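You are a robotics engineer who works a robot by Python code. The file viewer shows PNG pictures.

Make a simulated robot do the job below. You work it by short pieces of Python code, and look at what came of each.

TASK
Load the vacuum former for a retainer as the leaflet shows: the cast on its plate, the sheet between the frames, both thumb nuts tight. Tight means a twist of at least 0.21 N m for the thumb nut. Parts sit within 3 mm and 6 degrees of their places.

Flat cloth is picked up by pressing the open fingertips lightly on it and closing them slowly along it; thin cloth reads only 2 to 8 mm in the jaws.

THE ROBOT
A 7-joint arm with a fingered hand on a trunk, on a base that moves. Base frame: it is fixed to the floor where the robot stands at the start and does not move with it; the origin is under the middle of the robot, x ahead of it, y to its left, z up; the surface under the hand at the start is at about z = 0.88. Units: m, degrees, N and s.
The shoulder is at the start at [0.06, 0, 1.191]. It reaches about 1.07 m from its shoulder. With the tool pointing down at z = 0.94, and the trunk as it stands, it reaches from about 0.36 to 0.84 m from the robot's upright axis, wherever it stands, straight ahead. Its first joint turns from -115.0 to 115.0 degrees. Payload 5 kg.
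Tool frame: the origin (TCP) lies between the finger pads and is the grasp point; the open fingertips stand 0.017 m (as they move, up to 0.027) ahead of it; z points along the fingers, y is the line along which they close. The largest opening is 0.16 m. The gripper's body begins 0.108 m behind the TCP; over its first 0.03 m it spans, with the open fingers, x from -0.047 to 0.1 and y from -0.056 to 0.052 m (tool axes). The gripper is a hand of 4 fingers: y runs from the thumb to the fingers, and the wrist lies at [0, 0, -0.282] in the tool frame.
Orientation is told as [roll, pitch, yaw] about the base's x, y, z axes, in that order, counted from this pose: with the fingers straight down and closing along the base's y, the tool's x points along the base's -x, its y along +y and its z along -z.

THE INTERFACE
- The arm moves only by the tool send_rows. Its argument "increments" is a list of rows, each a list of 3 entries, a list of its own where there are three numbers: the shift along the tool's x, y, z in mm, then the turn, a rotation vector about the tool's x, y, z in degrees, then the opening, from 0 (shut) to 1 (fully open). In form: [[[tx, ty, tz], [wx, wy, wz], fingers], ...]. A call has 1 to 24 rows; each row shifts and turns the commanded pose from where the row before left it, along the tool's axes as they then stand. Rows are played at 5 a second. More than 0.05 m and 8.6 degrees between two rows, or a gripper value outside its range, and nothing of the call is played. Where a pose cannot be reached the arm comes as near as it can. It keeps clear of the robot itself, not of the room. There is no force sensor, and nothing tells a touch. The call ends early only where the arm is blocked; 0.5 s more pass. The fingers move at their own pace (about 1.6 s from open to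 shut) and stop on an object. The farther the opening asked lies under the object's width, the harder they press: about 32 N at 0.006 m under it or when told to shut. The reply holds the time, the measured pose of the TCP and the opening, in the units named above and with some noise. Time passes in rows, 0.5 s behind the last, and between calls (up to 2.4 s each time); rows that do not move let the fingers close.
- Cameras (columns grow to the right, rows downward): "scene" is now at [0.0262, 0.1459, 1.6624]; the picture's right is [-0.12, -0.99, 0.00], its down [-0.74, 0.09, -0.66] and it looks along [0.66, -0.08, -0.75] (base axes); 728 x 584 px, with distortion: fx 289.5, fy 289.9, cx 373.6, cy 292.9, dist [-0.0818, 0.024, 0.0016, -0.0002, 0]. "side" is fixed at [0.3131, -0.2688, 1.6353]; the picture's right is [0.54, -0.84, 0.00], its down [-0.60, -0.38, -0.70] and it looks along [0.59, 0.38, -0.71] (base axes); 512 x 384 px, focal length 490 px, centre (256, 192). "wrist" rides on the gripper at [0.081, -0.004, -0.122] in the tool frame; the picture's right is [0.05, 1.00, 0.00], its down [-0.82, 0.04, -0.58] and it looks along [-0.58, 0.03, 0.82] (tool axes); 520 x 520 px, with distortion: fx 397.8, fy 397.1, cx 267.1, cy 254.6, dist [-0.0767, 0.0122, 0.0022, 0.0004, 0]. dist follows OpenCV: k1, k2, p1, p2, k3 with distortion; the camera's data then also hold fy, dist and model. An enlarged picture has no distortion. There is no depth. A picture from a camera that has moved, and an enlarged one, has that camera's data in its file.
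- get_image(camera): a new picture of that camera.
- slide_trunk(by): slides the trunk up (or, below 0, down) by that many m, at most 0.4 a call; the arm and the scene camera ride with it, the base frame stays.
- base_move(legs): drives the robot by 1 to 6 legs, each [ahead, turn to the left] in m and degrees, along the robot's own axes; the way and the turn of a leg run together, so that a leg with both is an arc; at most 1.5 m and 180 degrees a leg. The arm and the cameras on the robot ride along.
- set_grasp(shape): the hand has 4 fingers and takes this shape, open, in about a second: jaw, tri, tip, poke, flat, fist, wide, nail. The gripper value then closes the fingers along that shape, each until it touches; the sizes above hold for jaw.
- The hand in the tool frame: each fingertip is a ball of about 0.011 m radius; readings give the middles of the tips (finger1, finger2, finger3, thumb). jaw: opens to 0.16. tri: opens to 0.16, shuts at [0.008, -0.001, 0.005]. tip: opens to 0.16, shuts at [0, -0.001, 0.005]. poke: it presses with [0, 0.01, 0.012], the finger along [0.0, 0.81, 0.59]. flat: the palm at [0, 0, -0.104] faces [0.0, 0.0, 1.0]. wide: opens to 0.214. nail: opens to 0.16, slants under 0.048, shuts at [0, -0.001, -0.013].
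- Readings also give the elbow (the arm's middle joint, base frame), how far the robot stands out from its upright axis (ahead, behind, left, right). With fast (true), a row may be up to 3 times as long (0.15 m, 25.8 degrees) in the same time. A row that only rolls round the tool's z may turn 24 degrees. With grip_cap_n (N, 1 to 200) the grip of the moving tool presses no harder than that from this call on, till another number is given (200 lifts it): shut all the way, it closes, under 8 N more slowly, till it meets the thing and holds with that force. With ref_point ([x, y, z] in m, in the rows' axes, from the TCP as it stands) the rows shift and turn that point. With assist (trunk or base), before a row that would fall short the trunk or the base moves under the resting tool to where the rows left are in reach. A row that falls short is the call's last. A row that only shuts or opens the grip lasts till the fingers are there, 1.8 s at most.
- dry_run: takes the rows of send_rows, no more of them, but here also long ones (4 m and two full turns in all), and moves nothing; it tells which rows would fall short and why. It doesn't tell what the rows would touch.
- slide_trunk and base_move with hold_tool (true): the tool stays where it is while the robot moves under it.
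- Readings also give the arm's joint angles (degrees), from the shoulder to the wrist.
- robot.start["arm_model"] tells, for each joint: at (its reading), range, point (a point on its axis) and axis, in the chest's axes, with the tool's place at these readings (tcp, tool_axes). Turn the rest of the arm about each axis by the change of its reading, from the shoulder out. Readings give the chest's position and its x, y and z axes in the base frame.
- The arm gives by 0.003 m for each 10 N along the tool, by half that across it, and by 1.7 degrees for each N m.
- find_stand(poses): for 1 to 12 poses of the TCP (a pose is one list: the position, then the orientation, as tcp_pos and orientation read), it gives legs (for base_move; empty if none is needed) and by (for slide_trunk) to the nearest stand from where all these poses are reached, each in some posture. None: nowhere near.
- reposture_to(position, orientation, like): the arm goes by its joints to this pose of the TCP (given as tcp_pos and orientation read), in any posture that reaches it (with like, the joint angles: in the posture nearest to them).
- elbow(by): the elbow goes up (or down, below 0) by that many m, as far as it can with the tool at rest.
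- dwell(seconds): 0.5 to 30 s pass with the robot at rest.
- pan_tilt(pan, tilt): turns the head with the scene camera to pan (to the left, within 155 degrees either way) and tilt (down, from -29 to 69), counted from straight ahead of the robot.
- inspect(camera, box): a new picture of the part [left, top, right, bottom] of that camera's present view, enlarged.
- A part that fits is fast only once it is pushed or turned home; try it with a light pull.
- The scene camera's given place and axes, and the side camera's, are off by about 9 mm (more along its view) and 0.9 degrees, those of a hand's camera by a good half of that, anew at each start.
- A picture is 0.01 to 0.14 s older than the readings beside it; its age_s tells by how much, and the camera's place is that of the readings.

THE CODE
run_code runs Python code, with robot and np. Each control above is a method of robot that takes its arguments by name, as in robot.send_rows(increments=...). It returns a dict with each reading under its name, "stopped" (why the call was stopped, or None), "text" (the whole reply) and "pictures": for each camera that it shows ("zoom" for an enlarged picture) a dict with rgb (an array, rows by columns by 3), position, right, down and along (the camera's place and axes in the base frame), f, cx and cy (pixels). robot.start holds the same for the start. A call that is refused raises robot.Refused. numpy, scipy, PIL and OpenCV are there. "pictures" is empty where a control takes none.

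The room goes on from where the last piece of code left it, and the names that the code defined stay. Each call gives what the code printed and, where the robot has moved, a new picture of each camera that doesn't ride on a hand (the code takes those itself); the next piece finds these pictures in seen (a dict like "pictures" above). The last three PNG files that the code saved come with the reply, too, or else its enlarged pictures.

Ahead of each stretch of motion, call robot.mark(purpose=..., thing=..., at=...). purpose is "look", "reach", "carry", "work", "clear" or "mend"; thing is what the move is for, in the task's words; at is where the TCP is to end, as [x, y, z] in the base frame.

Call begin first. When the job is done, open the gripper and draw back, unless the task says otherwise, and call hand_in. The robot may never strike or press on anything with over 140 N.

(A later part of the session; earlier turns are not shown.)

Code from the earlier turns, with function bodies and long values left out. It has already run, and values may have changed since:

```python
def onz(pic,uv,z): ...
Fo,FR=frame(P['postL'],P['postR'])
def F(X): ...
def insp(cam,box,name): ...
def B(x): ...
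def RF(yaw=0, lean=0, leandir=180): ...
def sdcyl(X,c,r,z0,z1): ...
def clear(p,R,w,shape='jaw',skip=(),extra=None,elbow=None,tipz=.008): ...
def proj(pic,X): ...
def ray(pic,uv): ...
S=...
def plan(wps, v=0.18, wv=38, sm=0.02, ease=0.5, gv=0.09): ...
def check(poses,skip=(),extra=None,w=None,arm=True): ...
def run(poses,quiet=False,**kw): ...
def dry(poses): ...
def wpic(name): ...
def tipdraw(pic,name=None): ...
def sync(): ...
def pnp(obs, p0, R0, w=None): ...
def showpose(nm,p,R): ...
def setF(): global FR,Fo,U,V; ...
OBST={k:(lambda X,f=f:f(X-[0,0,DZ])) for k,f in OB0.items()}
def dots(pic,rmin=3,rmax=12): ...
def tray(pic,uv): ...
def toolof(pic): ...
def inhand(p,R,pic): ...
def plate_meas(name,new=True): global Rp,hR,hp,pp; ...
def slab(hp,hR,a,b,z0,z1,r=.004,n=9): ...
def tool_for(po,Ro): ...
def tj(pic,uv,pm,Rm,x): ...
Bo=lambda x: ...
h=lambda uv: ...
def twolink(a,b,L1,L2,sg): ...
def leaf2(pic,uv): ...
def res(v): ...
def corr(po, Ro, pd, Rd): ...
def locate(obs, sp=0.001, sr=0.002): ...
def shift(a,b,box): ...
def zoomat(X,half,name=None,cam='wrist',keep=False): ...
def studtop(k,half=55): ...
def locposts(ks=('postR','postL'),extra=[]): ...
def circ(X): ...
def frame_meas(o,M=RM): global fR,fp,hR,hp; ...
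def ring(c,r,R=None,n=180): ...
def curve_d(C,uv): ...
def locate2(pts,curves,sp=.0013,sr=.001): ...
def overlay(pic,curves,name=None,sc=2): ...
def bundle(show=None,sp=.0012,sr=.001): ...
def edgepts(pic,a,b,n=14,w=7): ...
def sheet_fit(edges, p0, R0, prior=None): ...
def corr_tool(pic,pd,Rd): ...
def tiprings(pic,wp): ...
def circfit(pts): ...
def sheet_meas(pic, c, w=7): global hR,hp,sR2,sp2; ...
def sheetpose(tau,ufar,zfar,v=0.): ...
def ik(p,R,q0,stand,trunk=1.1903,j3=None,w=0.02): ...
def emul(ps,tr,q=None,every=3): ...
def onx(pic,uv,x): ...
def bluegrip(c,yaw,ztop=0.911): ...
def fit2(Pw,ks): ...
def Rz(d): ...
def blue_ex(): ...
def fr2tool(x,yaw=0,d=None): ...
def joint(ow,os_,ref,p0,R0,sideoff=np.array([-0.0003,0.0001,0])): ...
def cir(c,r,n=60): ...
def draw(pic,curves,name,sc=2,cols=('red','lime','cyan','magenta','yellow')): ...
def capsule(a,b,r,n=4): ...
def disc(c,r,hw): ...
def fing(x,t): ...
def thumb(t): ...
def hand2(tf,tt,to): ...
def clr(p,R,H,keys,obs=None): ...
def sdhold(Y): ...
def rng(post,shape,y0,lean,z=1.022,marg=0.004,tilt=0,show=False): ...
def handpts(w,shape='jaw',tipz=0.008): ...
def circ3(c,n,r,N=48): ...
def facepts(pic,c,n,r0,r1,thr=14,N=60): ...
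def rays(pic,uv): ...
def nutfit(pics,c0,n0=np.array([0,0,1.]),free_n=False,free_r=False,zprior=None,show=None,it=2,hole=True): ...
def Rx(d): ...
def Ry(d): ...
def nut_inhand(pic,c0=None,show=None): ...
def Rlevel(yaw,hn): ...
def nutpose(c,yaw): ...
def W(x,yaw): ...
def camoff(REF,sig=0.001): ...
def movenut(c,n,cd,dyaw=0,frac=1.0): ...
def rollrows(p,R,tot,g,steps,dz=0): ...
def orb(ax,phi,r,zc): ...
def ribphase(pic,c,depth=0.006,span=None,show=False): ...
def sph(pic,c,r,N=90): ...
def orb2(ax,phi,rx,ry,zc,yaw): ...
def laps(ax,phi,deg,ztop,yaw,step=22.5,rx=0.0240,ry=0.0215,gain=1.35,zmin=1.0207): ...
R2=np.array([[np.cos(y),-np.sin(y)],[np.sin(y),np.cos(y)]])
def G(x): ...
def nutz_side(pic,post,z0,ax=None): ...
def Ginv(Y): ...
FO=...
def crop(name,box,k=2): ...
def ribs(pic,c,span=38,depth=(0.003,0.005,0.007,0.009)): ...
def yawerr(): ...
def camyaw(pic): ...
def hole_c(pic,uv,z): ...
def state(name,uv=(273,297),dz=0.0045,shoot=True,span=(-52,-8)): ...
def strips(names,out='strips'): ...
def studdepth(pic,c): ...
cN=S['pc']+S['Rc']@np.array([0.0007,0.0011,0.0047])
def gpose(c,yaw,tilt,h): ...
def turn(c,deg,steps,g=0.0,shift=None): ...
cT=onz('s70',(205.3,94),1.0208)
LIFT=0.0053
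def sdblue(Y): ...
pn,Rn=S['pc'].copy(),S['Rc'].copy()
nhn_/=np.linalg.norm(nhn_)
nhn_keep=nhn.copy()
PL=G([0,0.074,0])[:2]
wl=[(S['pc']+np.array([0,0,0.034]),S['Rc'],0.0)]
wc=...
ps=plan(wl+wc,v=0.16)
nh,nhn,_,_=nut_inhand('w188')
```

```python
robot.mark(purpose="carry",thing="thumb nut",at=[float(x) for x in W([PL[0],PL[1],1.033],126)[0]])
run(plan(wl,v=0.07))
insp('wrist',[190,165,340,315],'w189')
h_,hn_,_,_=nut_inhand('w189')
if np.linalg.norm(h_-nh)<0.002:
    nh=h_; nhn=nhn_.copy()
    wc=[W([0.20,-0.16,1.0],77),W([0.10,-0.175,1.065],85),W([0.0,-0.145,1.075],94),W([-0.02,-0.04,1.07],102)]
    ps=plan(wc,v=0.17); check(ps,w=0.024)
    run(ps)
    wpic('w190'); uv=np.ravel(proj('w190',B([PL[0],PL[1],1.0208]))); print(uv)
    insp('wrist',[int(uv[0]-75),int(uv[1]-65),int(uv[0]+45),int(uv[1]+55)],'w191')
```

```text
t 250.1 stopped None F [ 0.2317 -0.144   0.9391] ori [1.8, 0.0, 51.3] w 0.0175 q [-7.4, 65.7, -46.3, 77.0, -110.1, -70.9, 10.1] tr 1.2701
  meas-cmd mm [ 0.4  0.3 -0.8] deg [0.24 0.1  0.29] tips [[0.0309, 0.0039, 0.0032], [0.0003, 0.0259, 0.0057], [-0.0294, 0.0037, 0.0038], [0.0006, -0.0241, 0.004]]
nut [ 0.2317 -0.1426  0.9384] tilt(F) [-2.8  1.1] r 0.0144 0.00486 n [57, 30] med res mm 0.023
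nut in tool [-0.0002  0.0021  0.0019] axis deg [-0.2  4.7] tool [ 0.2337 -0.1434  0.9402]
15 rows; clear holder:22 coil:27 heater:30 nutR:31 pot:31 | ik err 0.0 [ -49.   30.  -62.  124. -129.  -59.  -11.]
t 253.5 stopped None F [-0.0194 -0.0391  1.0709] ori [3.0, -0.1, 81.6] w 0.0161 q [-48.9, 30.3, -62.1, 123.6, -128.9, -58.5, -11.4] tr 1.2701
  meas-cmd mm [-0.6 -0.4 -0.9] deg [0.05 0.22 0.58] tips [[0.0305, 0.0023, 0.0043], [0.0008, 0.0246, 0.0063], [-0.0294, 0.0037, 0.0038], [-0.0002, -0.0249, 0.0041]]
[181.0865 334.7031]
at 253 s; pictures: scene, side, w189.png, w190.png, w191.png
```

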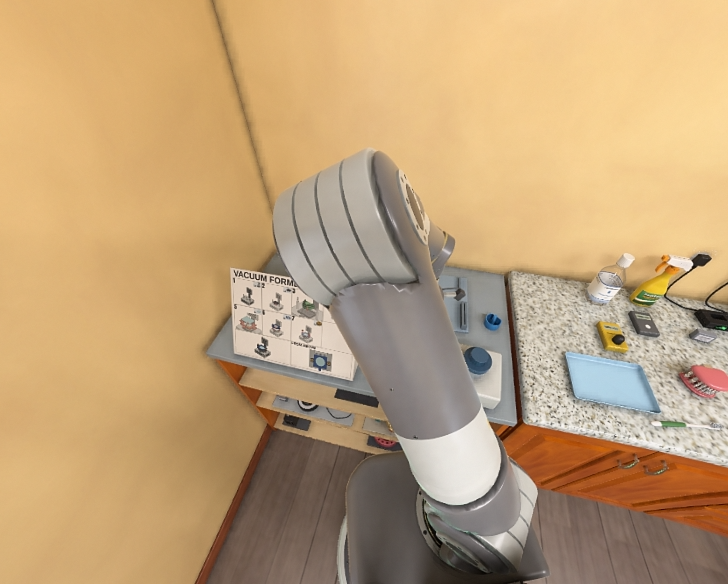

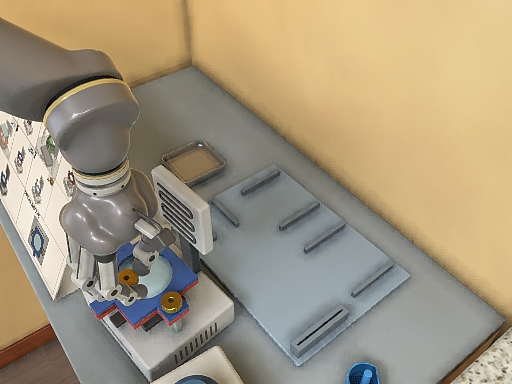

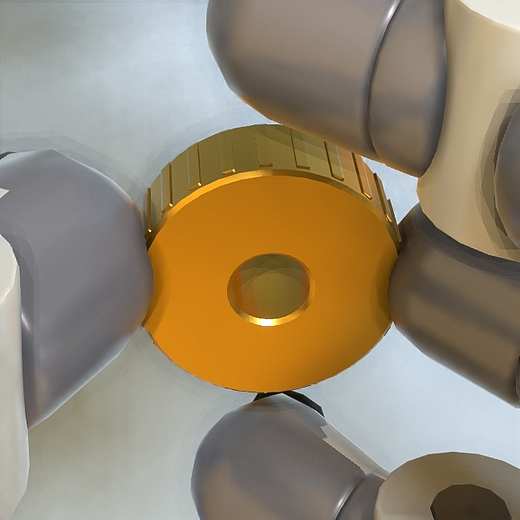

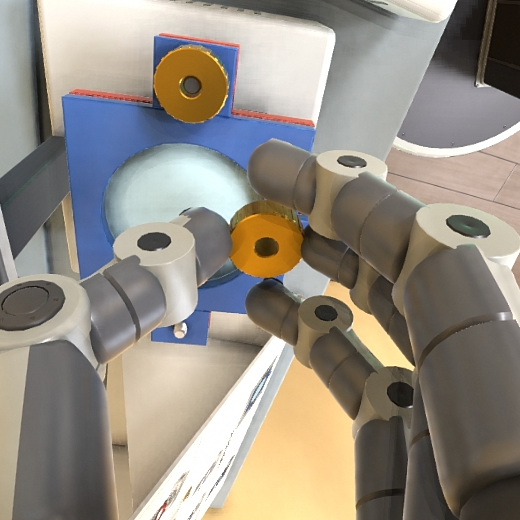

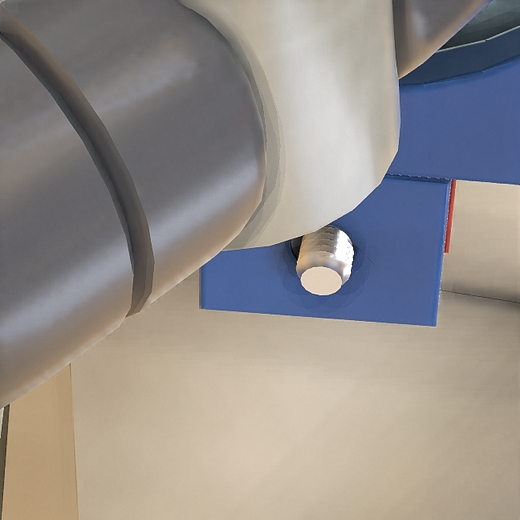

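```python
insp('wrist',[140,25,250,135],'w192')
cR,_,_,_=nutfit(['w192'],B(G([0,-0.074,1.024])),it=3)
for z in (1.0198,1.0208,1.0218): print(z,F(onz('w191',(321,280),z)),np.linalg.norm(F(onz('w191',(321,280),z))[:2]-F(cR)[:2]))
sL=onz('w191',(321,280),cR[2]-0.0032); dW=B([0.0029,0.069,1.0208])-sL; print('offset wrist->side based',FR.T@dW)
def tri2(p1,uv1,off,p2,uv2):
    A1=onz(p1,uv1,1.0)+off; A2=onz(p1,uv1,1.03)+off; B1=onz(p2,uv2,1.0); B2=onz(p2,uv2,1.03)
    M=np.c_[A2-A1,-(B2-B1)]; t=np.linalg.lstsq(M,B1-A1,rcond=None)[0]; Xa=A1+t[0]*(A2-A1); Xb=B1+t[1]*(B2-B1); return F((Xa+Xb)/2),np.linalg.norm(Xa-Xb)
for k,uw,us in (('eLB',(199,308),(243,38)),('eLF',(437,326),(120,113)),('rootF',(449,180),(183,186))): print(k,tri2('w191',uw,dW,'s70',us))
LF={}
for k,us,z in (('rBL',(442,22),1.0135),('rFL',(37,280),1.0135),('eLB',(243,38),1.0147),('eLF',(120,113),1.0147),('rootB',(307,107),1.0135),('rootF',(183,186),1.0135)):
    LF[k]=F(onz('s70',us,z)); print(k,np.round(LF[k],4),np.round((LF[k][:2]-[0.0029,0.069])@R2,4))
insp('wrist',[190,165,340,315],'w193'); nh,nhn,_,_=nut_inhand('w193')
a,Ra=toolof('w193'); print('cmd - true',F(S['pc'])-F(a+dW))
```

```text
nut [ 0.0213 -0.078   1.0252] tilt(F) [0. 0.] r 0.0144 0.00486 n [60, 30] med res mm 0.012
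1.0198 [0.0038 0.0706 1.0198] 0.1496534159801325
1.0208 [0.0039 0.0695 1.0208] 0.14858127908034885
1.0218 [0.0039 0.0685 1.0218] 0.14750921399791028
offset wrist->side based [-0.001   0.0007 -0.0012]
eLB (array([0.0196, 0.0845, 1.0158]), np.float64(0.00019939334401517528))
eLF (array([-0.0159,  0.0804,  1.0158]), np.float64(5.472049659818193e-05))
rootF (array([-0.0123,  0.0534,  1.012 ]), np.float64(0.00029444270587221686))
rBL [0.0636 0.0609 1.0135] [ 0.0592 -0.0155]
rFL [-0.0527  0.0468  1.0135] [-0.058  -0.0151]
eLB [0.0197 0.0853 1.0147] [0.0187 0.0141]
eLF [-0.0158  0.0812  1.0147] [-0.017   0.0145]
rootB [0.023  0.0563 1.0135] [ 0.0184 -0.0151]
rootF [-0.0126  0.0519  1.0135] [-0.0175 -0.015 ]
nut [-0.0198 -0.0385  1.0707] tilt(F) [0.2 0.3] r 0.0144 0.00486 n [55, 30] med res mm 0.025
nut in tool [-0.0003  0.0014  0.0023] axis deg [-0.3  2.5] tool [-0.0183 -0.0384  1.073 ]
cmd - true [ 0.0004 -0.001  -0.0001]
at 253 s; pictures: w192.png, w193.png
```

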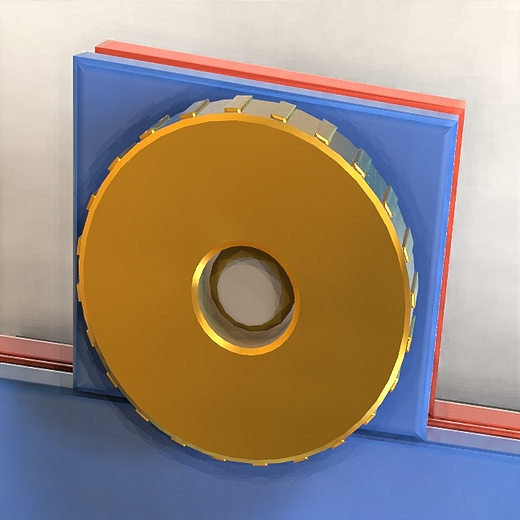

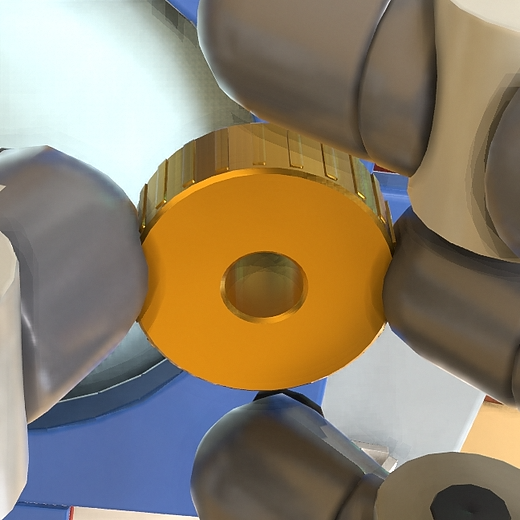

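```python
PL=np.array([0.0029,0.069]); LIFT=0.0057
dofs=FR@np.array([0.0,-0.0005,0.0002])
wc=[W([-0.016,0.02,1.066],116),W([-0.003,0.062,1.054],126),W([PL[0],PL[1],1.0402],127)]
ps=plan(wc,v=0.09); check(ps,w=0.024)
for p,R,g in ps[-5:]: print(np.round(F(p),3),{k:round(v*1000) for k,v in clr(p,R,hand2(0.024,0.024,0.002),['heater','coil','leaf','blue']).items()})
run(ps)
wpic('w194'); insp('side',[84,205,164,275],'s72'); insp('wrist',[190,165,340,315],'w195'); nh,nhn,c4,n4=nut_inhand('w195')
for k in LF: print(k,np.round(proj('w194',B(LF[k])),0))
```

```text
10 rows; clear blue:10 heater:11 leaf:11 postL:14 coil:16 | ik err 0.0 [ -48.   37.  -51.  113. -127.  -59.  -23.]
[-0.009  0.037  1.064] {'heater': 14, 'coil': 17, 'leaf': 48, 'blue': 32}
[-0.005  0.052  1.058] {'heater': 19, 'coil': 30, 'leaf': 34, 'blue': 26}
[0.    0.062 1.051] {'heater': 20, 'coil': 37, 'leaf': 23, 'blue': 18}
[0.003 0.068 1.045] {'heater': 13, 'coil': 29, 'leaf': 14, 'blue': 12}
[0.004 0.069 1.043] {'heater': 11, 'coil': 26, 'leaf': 11, 'blue': 10}
t 255.7 stopped None F [0.0049 0.0684 1.0431] ori [2.5, -0.6, 106.1] w 0.016 q [-48.1, 36.9, -50.2, 113.3, -127.4, -58.8, -23.1] tr 1.2701
  meas-cmd mm [ 0.6 -0.8  0.4] deg [0.29 0.19 0.09] tips [[0.0305, 0.0023, 0.0043], [0.0008, 0.0246, 0.0063], [-0.0294, 0.0037, 0.0038], [-0.0002, -0.0249, 0.0041]]
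nut [0.0038 0.0689 1.042 ] tilt(F) [ 0.1 -0.4] r 0.0144 0.00486 n [57, 30] med res mm 0.027
nut in tool [-0.0003  0.0014  0.0025] axis deg [-0.3  2.5] tool [0.0052 0.0695 1.0444]
rBL [[156. 109.]]
rFL [[385. 246.]]
eLB [[212. 217.]]
eLF [[279. 253.]]
rootB [[248. 164.]]
rootF [[318. 205.]]
at 256 s; pictures: scene, side, w194.png, s72.png, w195.png
```

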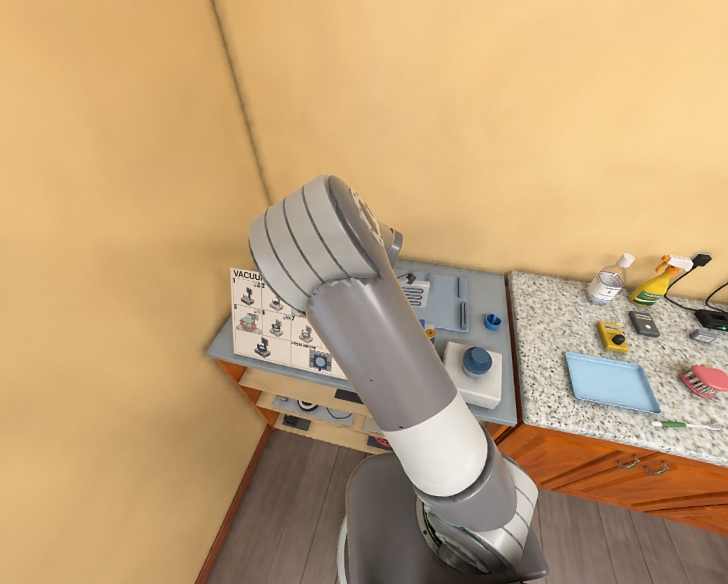

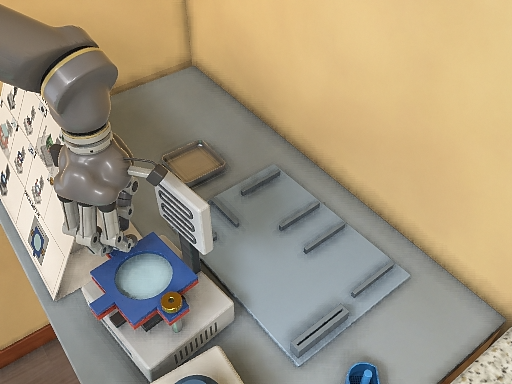

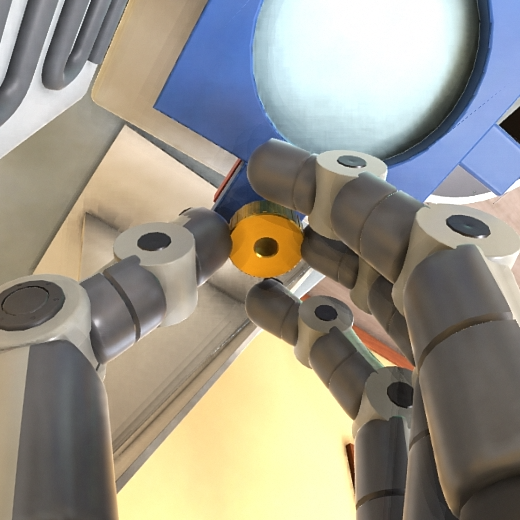

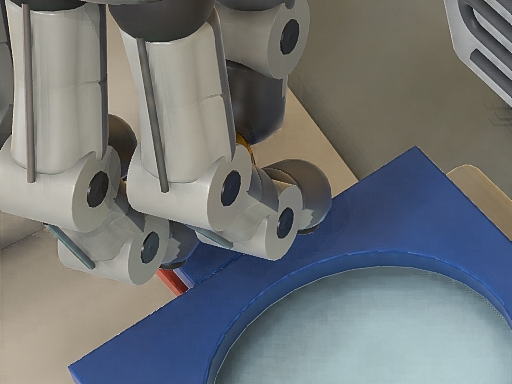

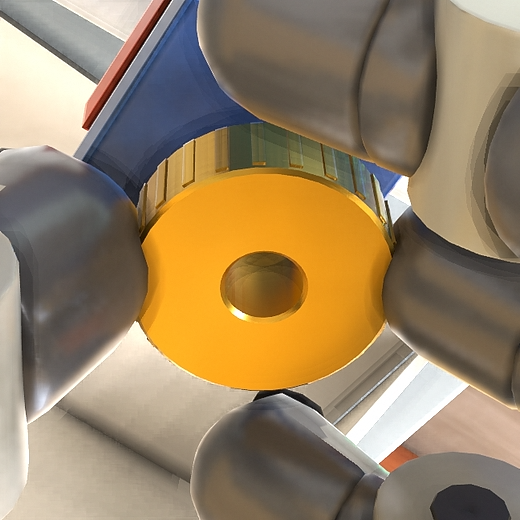

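```python
insp('wrist',[135,85,275,225],'w196'); insp('wrist',[410,90,520,210],'w197')
def fpt(x,y):
    """point on the tilted blue frame's top, from former coordinates about the frame's middle"""
    o=np.array([0.0004,-0.0001]); q=PL+R2@(np.array([x,y-0.074])+o); return np.array([q[0],q[1],1.0088+LIFT*(y+0.059)/0.133])
for k,(x,y) in {'rBL':(0.0587,0.0587),'rootB':(0.018,0.059),'tabrootL':(-0.059,0.011),'tabrootR':(-0.059,-0.011),'tabL':(-0.089,0.011)}.items():
    print(k,np.round(fpt(x,y),4),np.round(proj('w196',B(fpt(x,y))),1),np.round(proj('w197',B(fpt(x,y))),1))
t=np.linspace(0,2*np.pi,120); ringF=np.array([B(fpt(0.0442*np.cos(a),0.0442*np.sin(a))) for a in t])
edges=[np.array([B(fpt(*p)) for p in np.linspace(a,b,25)]) for a,b in (((0.059,0.059),(0.059,-0.059)),((0.059,0.059),(0.018,0.059)),((0.018,0.059),(0.018,0.089)),((-0.059,0.059),(-0.059,-0.059)),((-0.059,0.011),(-0.089,0.011)))]
draw('w196',[ringF,np.vstack(edges)],'o_w196')
```

```text
rBL [0.0635 0.0611 1.0138] [[82.3 95.4]] [[-1031.8   102.9]]
rootB [0.023  0.0563 1.0139] [[419.  298.9]] [[-650.8  333.2]]
tabrootL [-0.0474 -0.0009  1.0118] [[1200.5  298.1]] [[233.9 332.3]]
tabrootR [-0.0447 -0.0227  1.0109] [[1354.1  134.2]] [[407.7 146.7]]
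tabL [-0.0772 -0.0046  1.0118] [[1362.2  421.4]] [[416.9 471.8]]
at 256 s; pictures: w196.png, w197.png, o_w196.png
```

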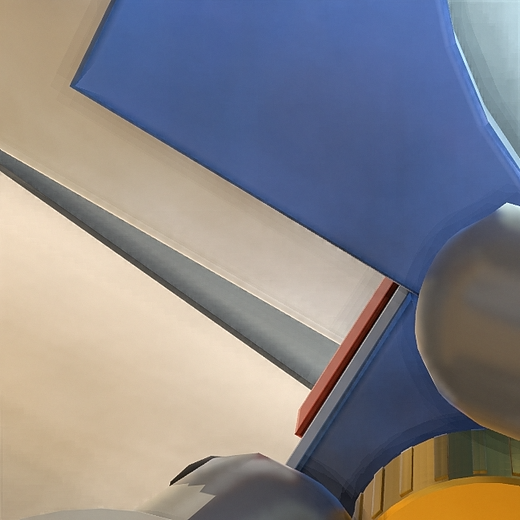

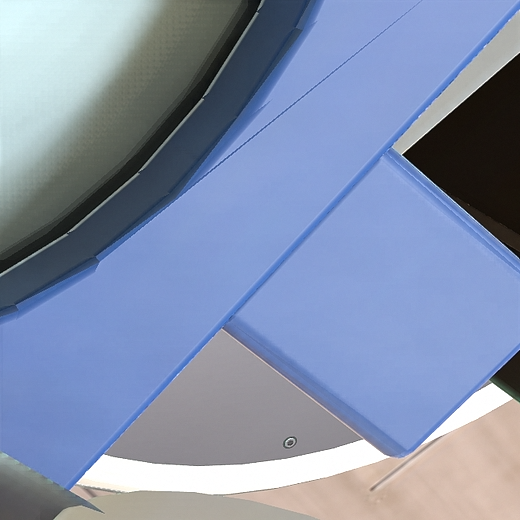

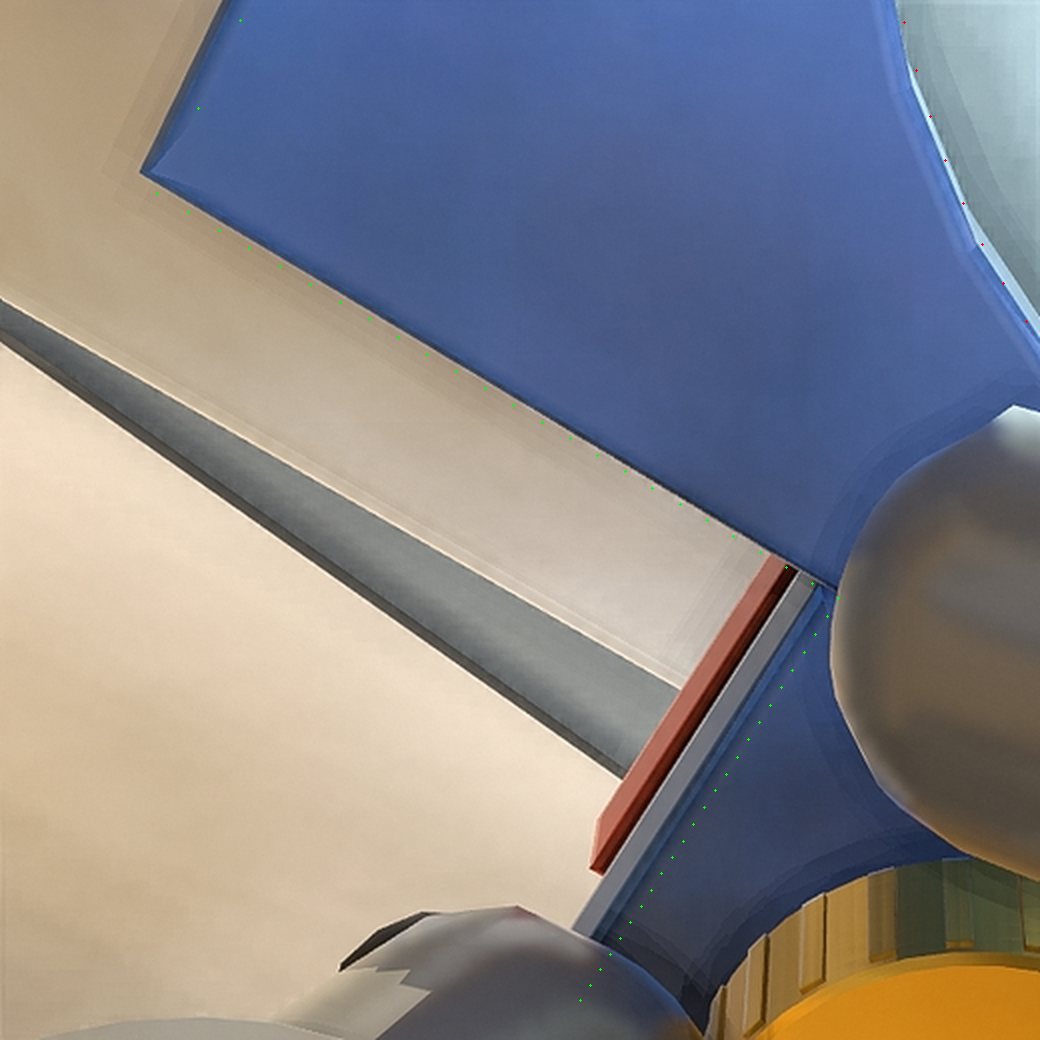

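```python
REF=[('w196',(70.5,86),fpt(0.0589,0.0589)),('w196',(410,292.5),fpt(0.0178,0.059)),('w197',(234,317),fpt(-0.059,0.0108)),('w197',(386,152),fpt(-0.059,-0.0108))]
for pic,uv,x in REF: print(np.round((F(onz(pic,uv,x[2]))-x)*1000,1))
d=camoff(REF); cn=c4+d; print('nut',F(cn),'stud',PL)
```

```text
[ 1.2 -0.3  0. ]
[1.4 0.1 0. ]
[ 1.4 -0.8  0. ]
[1.2 1.4 0. ]
cam offset [-0.99 -0.3   0.81] rms 2.17
nut [0.0028 0.0686 1.0428] stud [0.0029 0.069 ]
at 256 s; pictures: none, as the robot has not moved
```

```python
pA=S['pc']+FR@np.array([0.0001,0.0004,-0.0106])
run(plan([(pA,S['Rc'],0.0)],v=0.014))
insp('wrist',[135,100,275,240],'w198'); insp('wrist',[190,165,340,315],'w199'); nh,nhn,c4,n4=nut_inhand('w199')
```

```text
t 257.3 stopped None F [0.0041 0.0686 1.0291] ori [2.4, -0.6, 106.0] w 0.016 q [-47.3, 37.9, -49.2, 113.5, -126.6, -57.5, -24.4] tr 1.2701
  meas-cmd mm [-0.2 -1.  -3. ] deg [ 0.35  0.11 -0.01] tips [[0.0305, 0.0023, 0.0043], [0.0008, 0.0246, 0.0063], [-0.0294, 0.0037, 0.0038], [-0.0002, -0.0249, 0.0041]]
nut [0.0029 0.0693 1.0297] tilt(F) [ 0.8 -1.2] r 0.0144 0.00486 n [56, 30] med res mm 0.022
nut in tool [-0.0004  0.0014  0.0026] axis deg [0.9 2.4] tool [0.0043 0.0699 1.0322]
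at 257 s; pictures: scene, side, w198.png, w199.png
```

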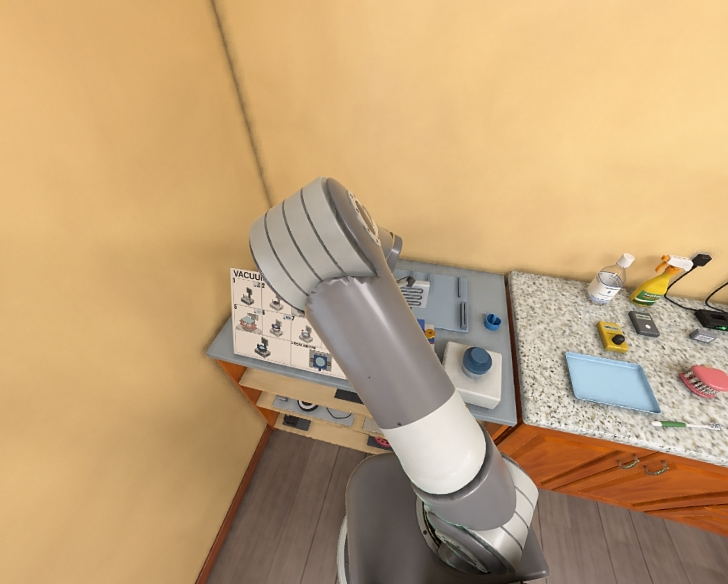

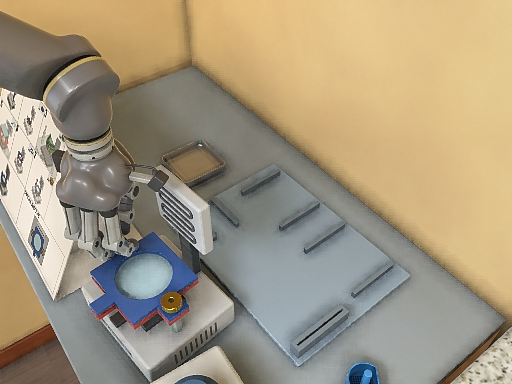

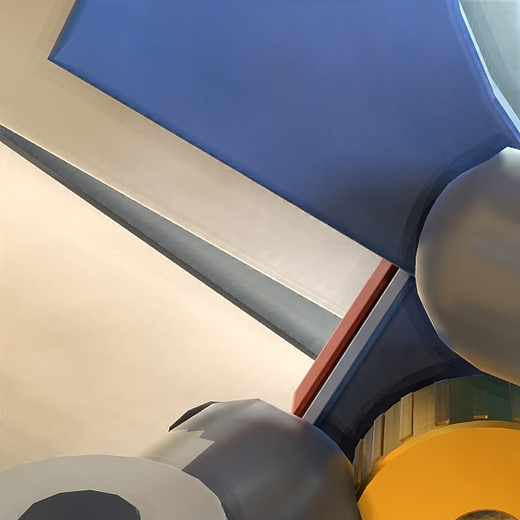

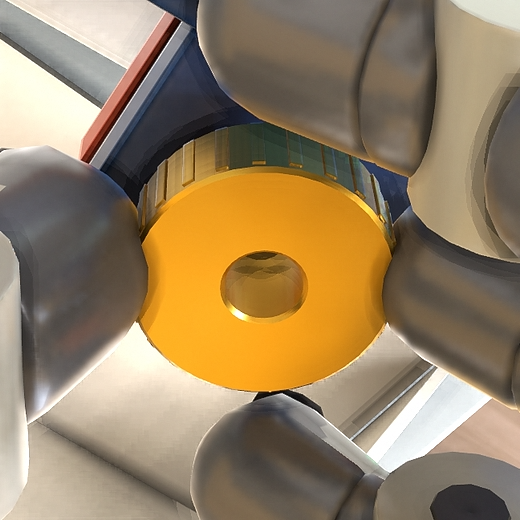

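```python
REF=[('w198',(48.5,59),fpt(0.0589,0.0589)),('w198',(411,273),fpt(0.0178,0.059))]
for pic,uv,x in REF: print(np.round((F(onz(pic,uv,x[2]))-x)*1000,1))
insp('wrist',[235,215,295,275],'w200')
cc=S['pc']+S['Rc']@nh; print(F(cc))
robot.mark(purpose="work",thing="thumb nut",at=[float(x) for x in S['pc']])
p0=S['pc']+FR@np.array([-0.0002,0.0003,-0.0013]); R0=S['Rc'].copy(); cc=cc+FR@np.array([-0.0002,0.0003,-0.0013])
ps=[(p0,R0,0.0)]
for a_ in np.cumsum([3,6,7,6,3]):
    D=Rz(-a_); ps.append((cc+D@(p0-cc),D@R0,0.0))
for p,R,g in ps: print({k:round(v*1000) for k,v in clr(p,R,hand2(0.024,0.024,0.002),['heater','coil','leaf','blue']).items()},{k:round(v*1000) for k,v in clr(p,R,hand2(0.031,0.036,0.031),['heater','coil','leaf','blue']).items()})
run(ps)
insp('wrist',[190,165,340,315],'w201'); nh,nhn,c4,n4=nut_inhand('w201'); insp('wrist',[235,215,295,275],'w202')
```

```text
[ 0.3 -0.7  0. ]
[ 1.1 -0.6  0. ]
[0.0029 0.069  1.0295]
{'heater': 7, 'coil': 17, 'leaf': 4, 'blue': -2} {'heater': 7, 'coil': 17, 'leaf': 4, 'blue': 2}
{'heater': 10, 'coil': 19, 'leaf': 4, 'blue': -1} {'heater': 10, 'coil': 19, 'leaf': 4, 'blue': 2}
{'heater': 9, 'coil': 23, 'leaf': 6, 'blue': -1} {'heater': 9, 'coil': 23, 'leaf': 6, 'blue': 2}
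{'heater': 8, 'coil': 21, 'leaf': 10, 'blue': 0} {'heater': 8, 'coil': 21, 'leaf': 10, 'blue': 2}
{'heater': 8, 'coil': 20, 'leaf': 14, 'blue': 0} {'heater': 8, 'coil': 20, 'leaf': 14, 'blue': 2}
{'heater': 4, 'coil': 16, 'leaf': 16, 'blue': 0} {'heater': 4, 'coil': 16, 'leaf': 16, 'blue': 2}
t 259.0 stopped None F [0.0049 0.0674 1.031 ] ori [2.3, -0.2, 81.1] w 0.0161 q [-49.5, 39.6, -52.7, 113.9, -122.1, -59.0, -2.4] tr 1.2701
  meas-cmd mm [ 0.7 -1.8  0.2] deg [-0.   -0.23  0.09] tips [[0.0305, 0.0023, 0.0043], [0.0008, 0.0246, 0.0063], [-0.0294, 0.0037, 0.0038], [-0.0002, -0.0249, 0.0041]]
nut [0.0039 0.0677 1.0304] tilt(F) [ 0.1 -2.2] r 0.0144 0.00486 n [55, 30] med res mm 0.024
nut in tool [-0.0001  0.0014  0.0016] axis deg [2.  2.5] tool [0.0053 0.0679 1.032 ]
at 259 s; pictures: scene, side, w200.png, w201.png, w202.png
```

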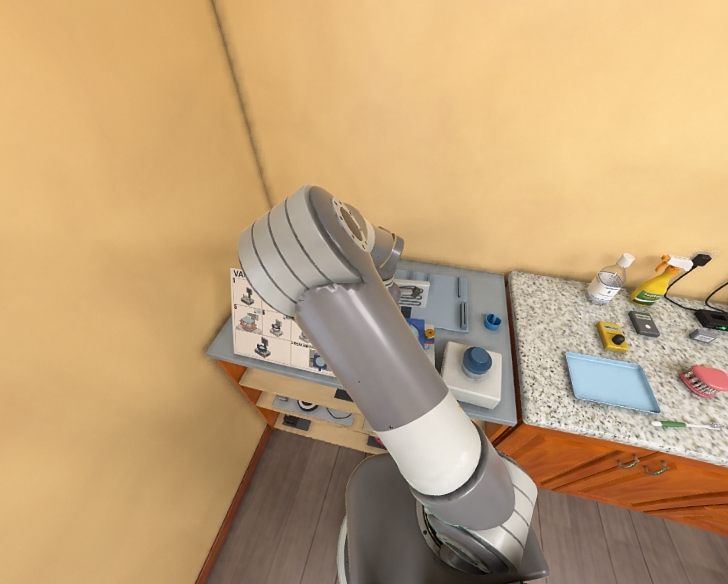

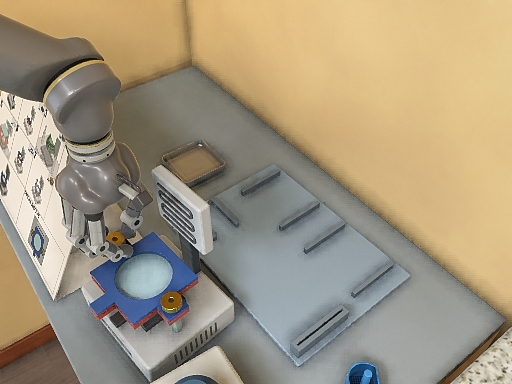

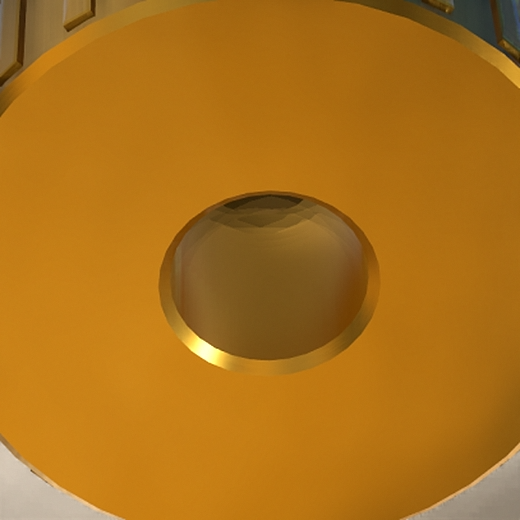

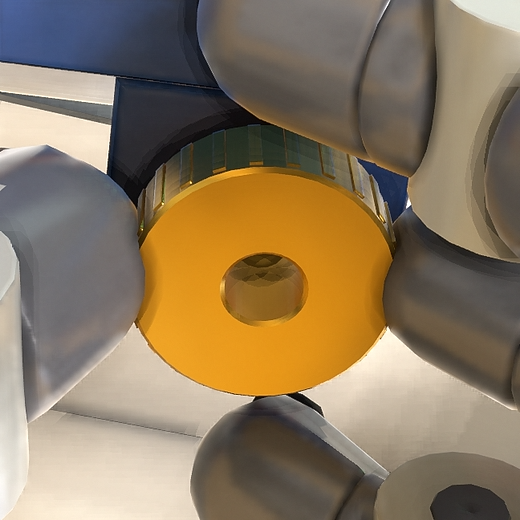

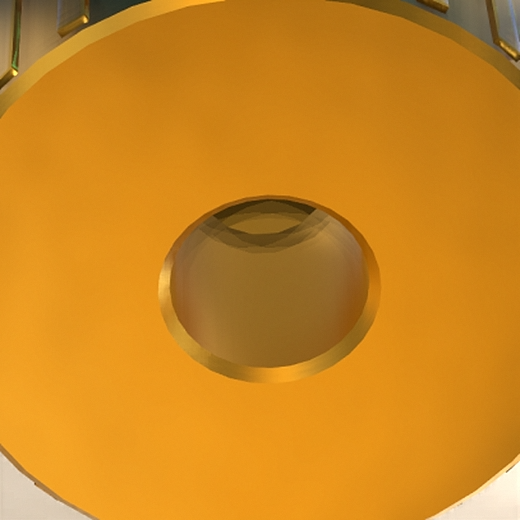

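```python
cL=S['pc']+S['Rc']@nh+FR@np.array([0,0.0005,0.0008]); print(F(cL))   # nut's top centre, commanded coordinates
hL=(0,0.0005,0.0016)
def stroke(c,y0,y1,g,steps=(5,8.4,8.4,6),h=hL,tilt=2.5,dz=0):
    s=np.cumsum(steps)/np.sum(steps); return [gpose(c+np.array([0,0,dz*f]),y0+(y1-y0)*f,tilt,h)+(g,) for f in s]
go=0.040/0.16
ps=[(S['pc'],S['Rc'],go)]+stroke(cL,102,128,go)
check(ps)
run(ps)
insp('wrist',[190,165,340,315],'w203'); nh=np.array([0,0.0005,0.0016]); nh,nhn,c4,n4=nut_inhand('w203'); insp('wrist',[235,215,295,275],'w204')
```

```text
[0.0028 0.0695 1.03  ]
5 rows; clear blue:2 heater:4 leaf:4 postL:15 coil:16 | ik err 0.0 [ -48.   38.  -49.  114. -127.  -57.  -24.]
t 261.2 stopped None F [0.004  0.0693 1.03  ] ori [2.4, -0.2, 107.4] w 0.0409 q [-48.4, 38.6, -50.2, 113.7, -125.9, -57.4, -26.0] tr 1.2711
  meas-cmd mm [ 0.7 -0.6 -1.6] deg [0.22 0.05 0.38] tips [[0.0301, 0.0305, 0.0068], [-0.0001, 0.0312, 0.0064], [-0.0302, 0.0292, 0.0058], [0.0006, -0.033, 0.0036]]
nut [0.0042 0.0687 1.0308] tilt(F) [ 0.  -2.5] r 0.0144 0.00486 n [60, 30] med res mm 0.019
nut in tool [0.0008 0.001  0.0012] axis deg [1.8 3.9] tool [0.0045 0.0699 1.032 ]
at 261 s; pictures: scene, side, w203.png, w204.png
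```

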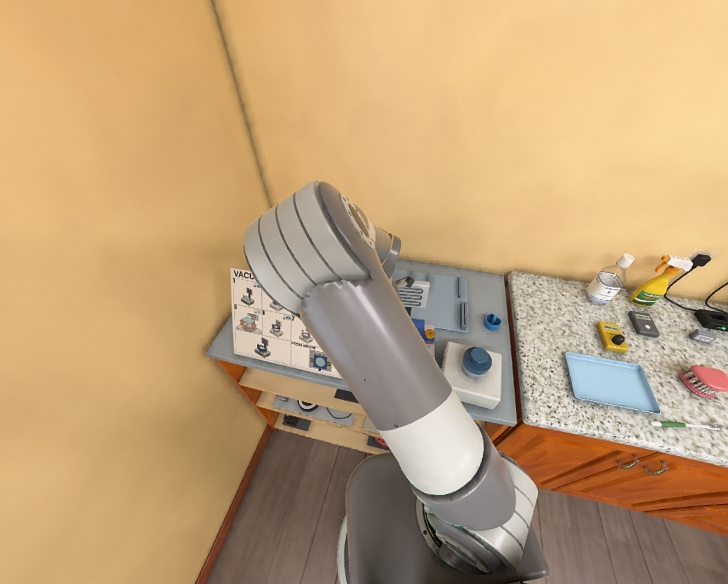

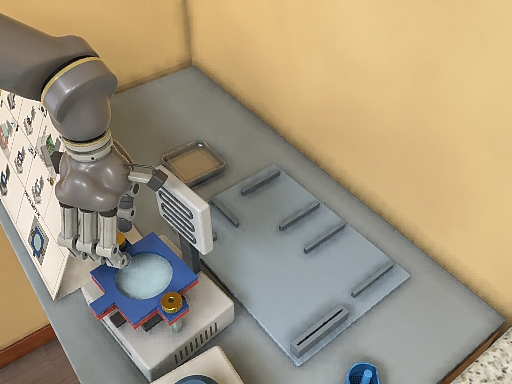

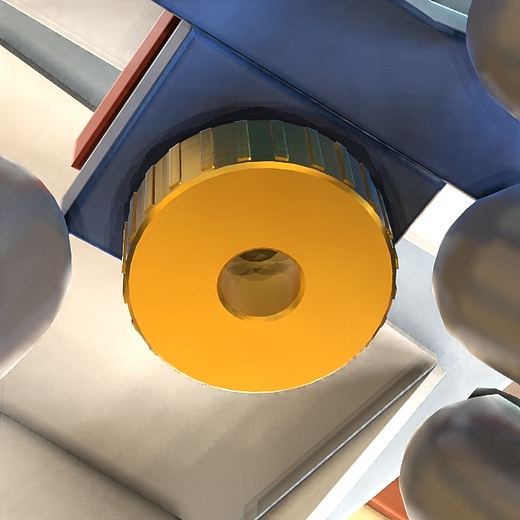

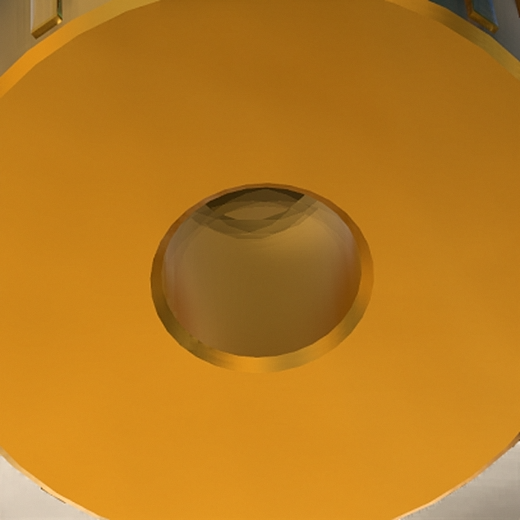

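```python
insp('side',[84,205,164,275],'s73')
OBST['nutL']=lambda Y: sdcyl(Y,PL,0.015,1.012,1.0315)
cR_=np.array(cN); print(F(cR_))
hR_=(0,0.0008,0.0045); go=0.042/0.16
pR,RR=gpose(cR_,-9,3,hR_); print(F(pR))
p0,R0=S['pc'].copy(),S['Rc'].copy()
wps=[(p0+np.array([0,0,0.024])+FR@np.array([-0.003,-0.002,0]),Rz(-3)@R0,go),(B([-0.022,0.02,1.064]),RF(100)@Rx(-2.5),go),(B([-0.022,-0.04,1.062]),RF(48)@Rx(-3),go),(pR+FR@np.array([-0.004,0,0.026]),RF(-3)@Rx(-3),go),(pR,RR,go)]
ps=plan(wps,v=0.12,wv=42); check(ps); dry(ps)
for p,R,g in ps: print(np.round(F(p),3),{k:round(v*1000) for k,v in clear(p,R,0.042,'jaw').items() if v<0.012})
```

```text
[ 0.0205 -0.0772  1.0239]
[ 0.0203 -0.0782  1.0284]
21 rows; clear blue:4 nutL:4 nutR:5 leaf:6 heater:9 | ik err 0.0 [ -43.   45.  -67.  123. -104.  -63.   76.]
every row is in reach
[0.003 0.07  1.035] {'heater': 9, 'leaf': 6, 'blue': 5, 'nutL': 6}
[0.001 0.067 1.044] {'nutL': 4}
[-0.004  0.059  1.054] {'nutL': 6}
[-0.01   0.045  1.06 ] {'heater': 9, 'nutL': 10}
[-0.017  0.03   1.062] {}
[-0.021  0.018  1.063] {}
[-0.022  0.008  1.064] {}
[-0.022 -0.002  1.063] {}
[-0.022 -0.011  1.063] {}
[-0.022 -0.02   1.063] {}
[-0.022 -0.03   1.062] {}
[-0.02  -0.038  1.062] {}
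[-0.016 -0.045  1.061] {}
[-0.011 -0.051  1.06 ] {}
[-0.005 -0.057  1.059] {}
[ 0.001 -0.063  1.057] {}
[ 0.007 -0.069  1.056] {}
[ 0.013 -0.074  1.052] {}
[ 0.017 -0.077  1.042] {'nutR': 10}
[ 0.02  -0.078  1.032] {'blue': 8, 'nutR': 6}
[ 0.02  -0.078  1.028] {'blue': 4, 'nutR': 5}
at 261 s; pictures: scene, side, s73.png
```

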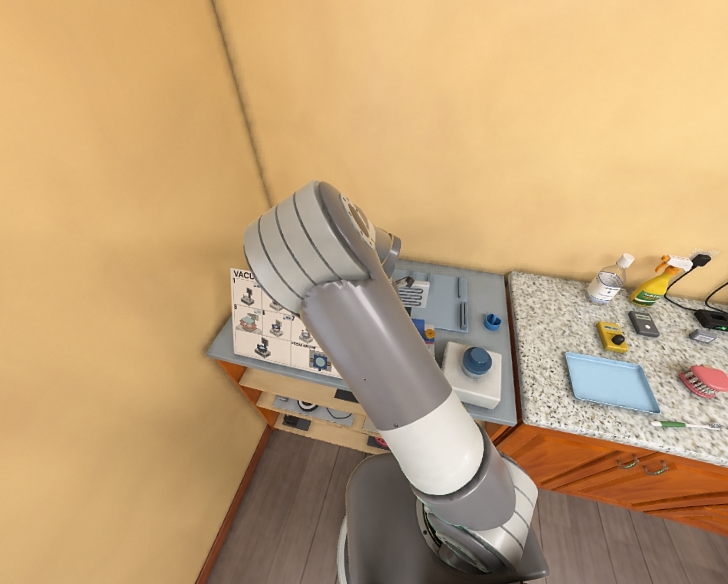

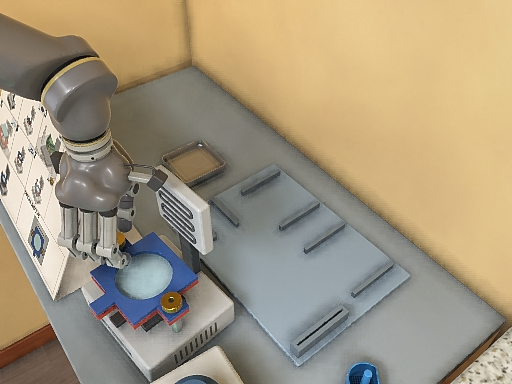

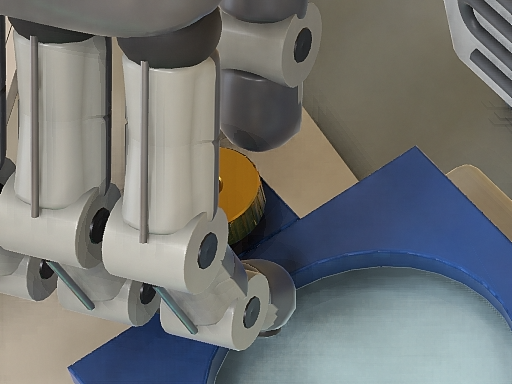

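```python
wps=[(p0+np.array([0,0,0.026]),Rz(-2)@R0,go)]+wps[1:]
ps=plan(wps,v=0.11,wv=42); check(ps)
robot.mark(purpose="mend",thing="thumb nut",at=[float(x) for x in pR])
run(ps)
c=state('w205',uv=(262,296)); print(studdepth('w205',c))
nh=np.array([0,0.0008,0.0045]); nhn=RR.T@np.array([0,0,1.]); nh,nhn,_,_=nut_inhand('w205')
```

```text
21 rows; clear blue:4 nutL:5 nutR:5 leaf:6 heater:7 | ik err 0.0 [ -43.   45.  -67.  123. -104.  -63.   76.]
t 265.6 stopped None F [ 0.0221 -0.0777  1.027 ] ori [3.3, -0.1, -30.0] w 0.0423 q [-42.4, 44.9, -66.9, 122.9, -103.9, -62.6, 76.1] tr 1.2711
  meas-cmd mm [ 1.8  0.5 -1.4] deg [ 0.28 -0.15 -0.02] tips [[0.0296, 0.0315, 0.0062], [-0.0001, 0.0312, 0.0064], [-0.0302, 0.0311, 0.0057], [-0.0001, -0.0343, 0.0038]]
w205 nut in tool [0.0004 0.0003 0.0045] r 0.00486 hand yaw -9.07 yaw err -0.016085779615626128
[3.1  3.16 3.25 3.31 3.19]
nut [ 0.0213 -0.0769  1.0237] tilt(F) [-0.2 -0.2] r 0.0144 0.00486 n [60, 30] med res mm 0.019
nut in tool [0.0004 0.0003 0.0045] axis deg [0.2 3.1] tool [ 0.0216 -0.0775  1.0282]
at 266 s; pictures: scene, side, w205.png
```

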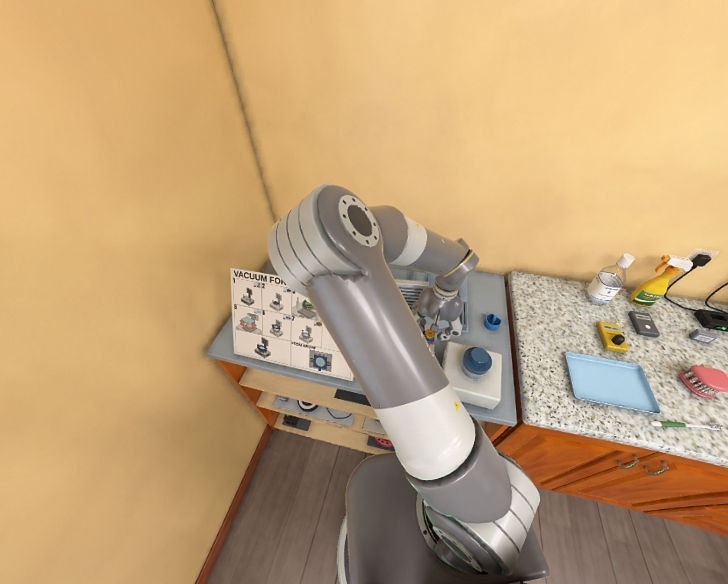

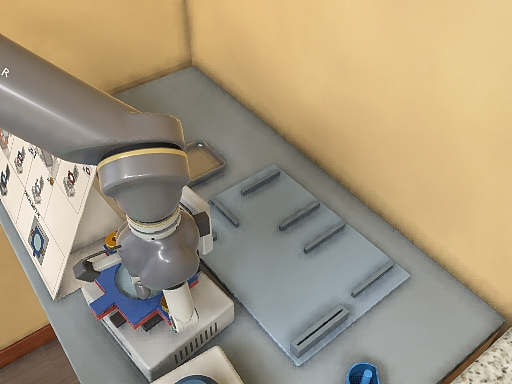

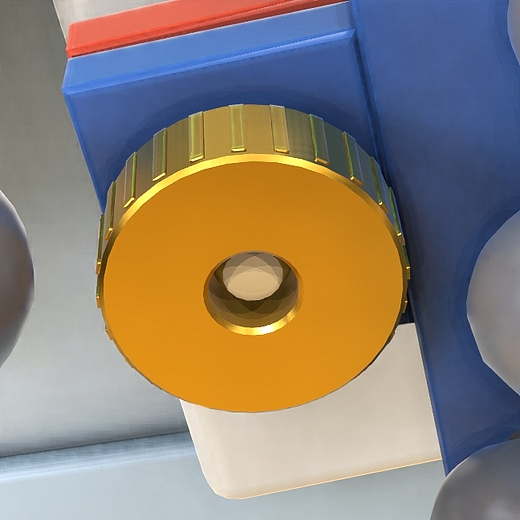

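```python
pR,RR=S['pc'].copy(),S['Rc'].copy()
run([(pR,RR,0.0)]*7,grip_cap_n=200)
c=state('w206',uv=(285,296)); y0_=yawerr()
run(turn(cR_,22.5,[3,5.5,5.5,5.5,3],shift=[0,-0.0012,0]))
c=state('w207',uv=(290,296)); print(studdepth('w207',c)); strips(['w205','w206','w207'])
```

```text
t 268.1 stopped None F [ 0.0203 -0.0809  1.0275] ori [3.3, 0.0, -29.9] w 0.0141 q [-42.2, 44.8, -66.9, 123.2, -103.8, -62.5, 75.5] tr 1.2717
  meas-cmd mm [ 0.  -2.7 -0.9] deg [ 0.3  -0.05  0.08] tips [[0.03, -0.0047, -0.0003], [0.0002, 0.0265, 0.0065], [-0.0301, -0.0049, 0.0003], [0.0001, -0.0213, 0.0019]]
w206 nut in tool [0.     0.0037 0.0047] r 0.00487 hand yaw -8.98 yaw err 0.08365218838361628
t 269.5 stopped None F [ 0.0227 -0.0832  1.0276] ori [3.4, 0.1, -7.9] w 0.0115 q [-40.3, 43.7, -65.0, 121.7, -106.8, -62.7, 55.8] tr 1.2717
  meas-cmd mm [ 1.7 -3.8 -0.7] deg [ 0.37  0.19 -0.42] tips [[0.0303, -0.0079, 0.0006], [0.0, 0.0267, 0.0078], [-0.03, -0.0071, 0.0002], [0.0002, -0.0203, 0.0024]]
w207 nut in tool [0.0012 0.0045 0.0048] r 0.00484 hand yaw 13.11 yaw err -0.4166948896367638
[3.38 3.38 3.23 3.23 3.23]
at 269 s; pictures: scene, side, w206.png, w207.png, strips.png
```

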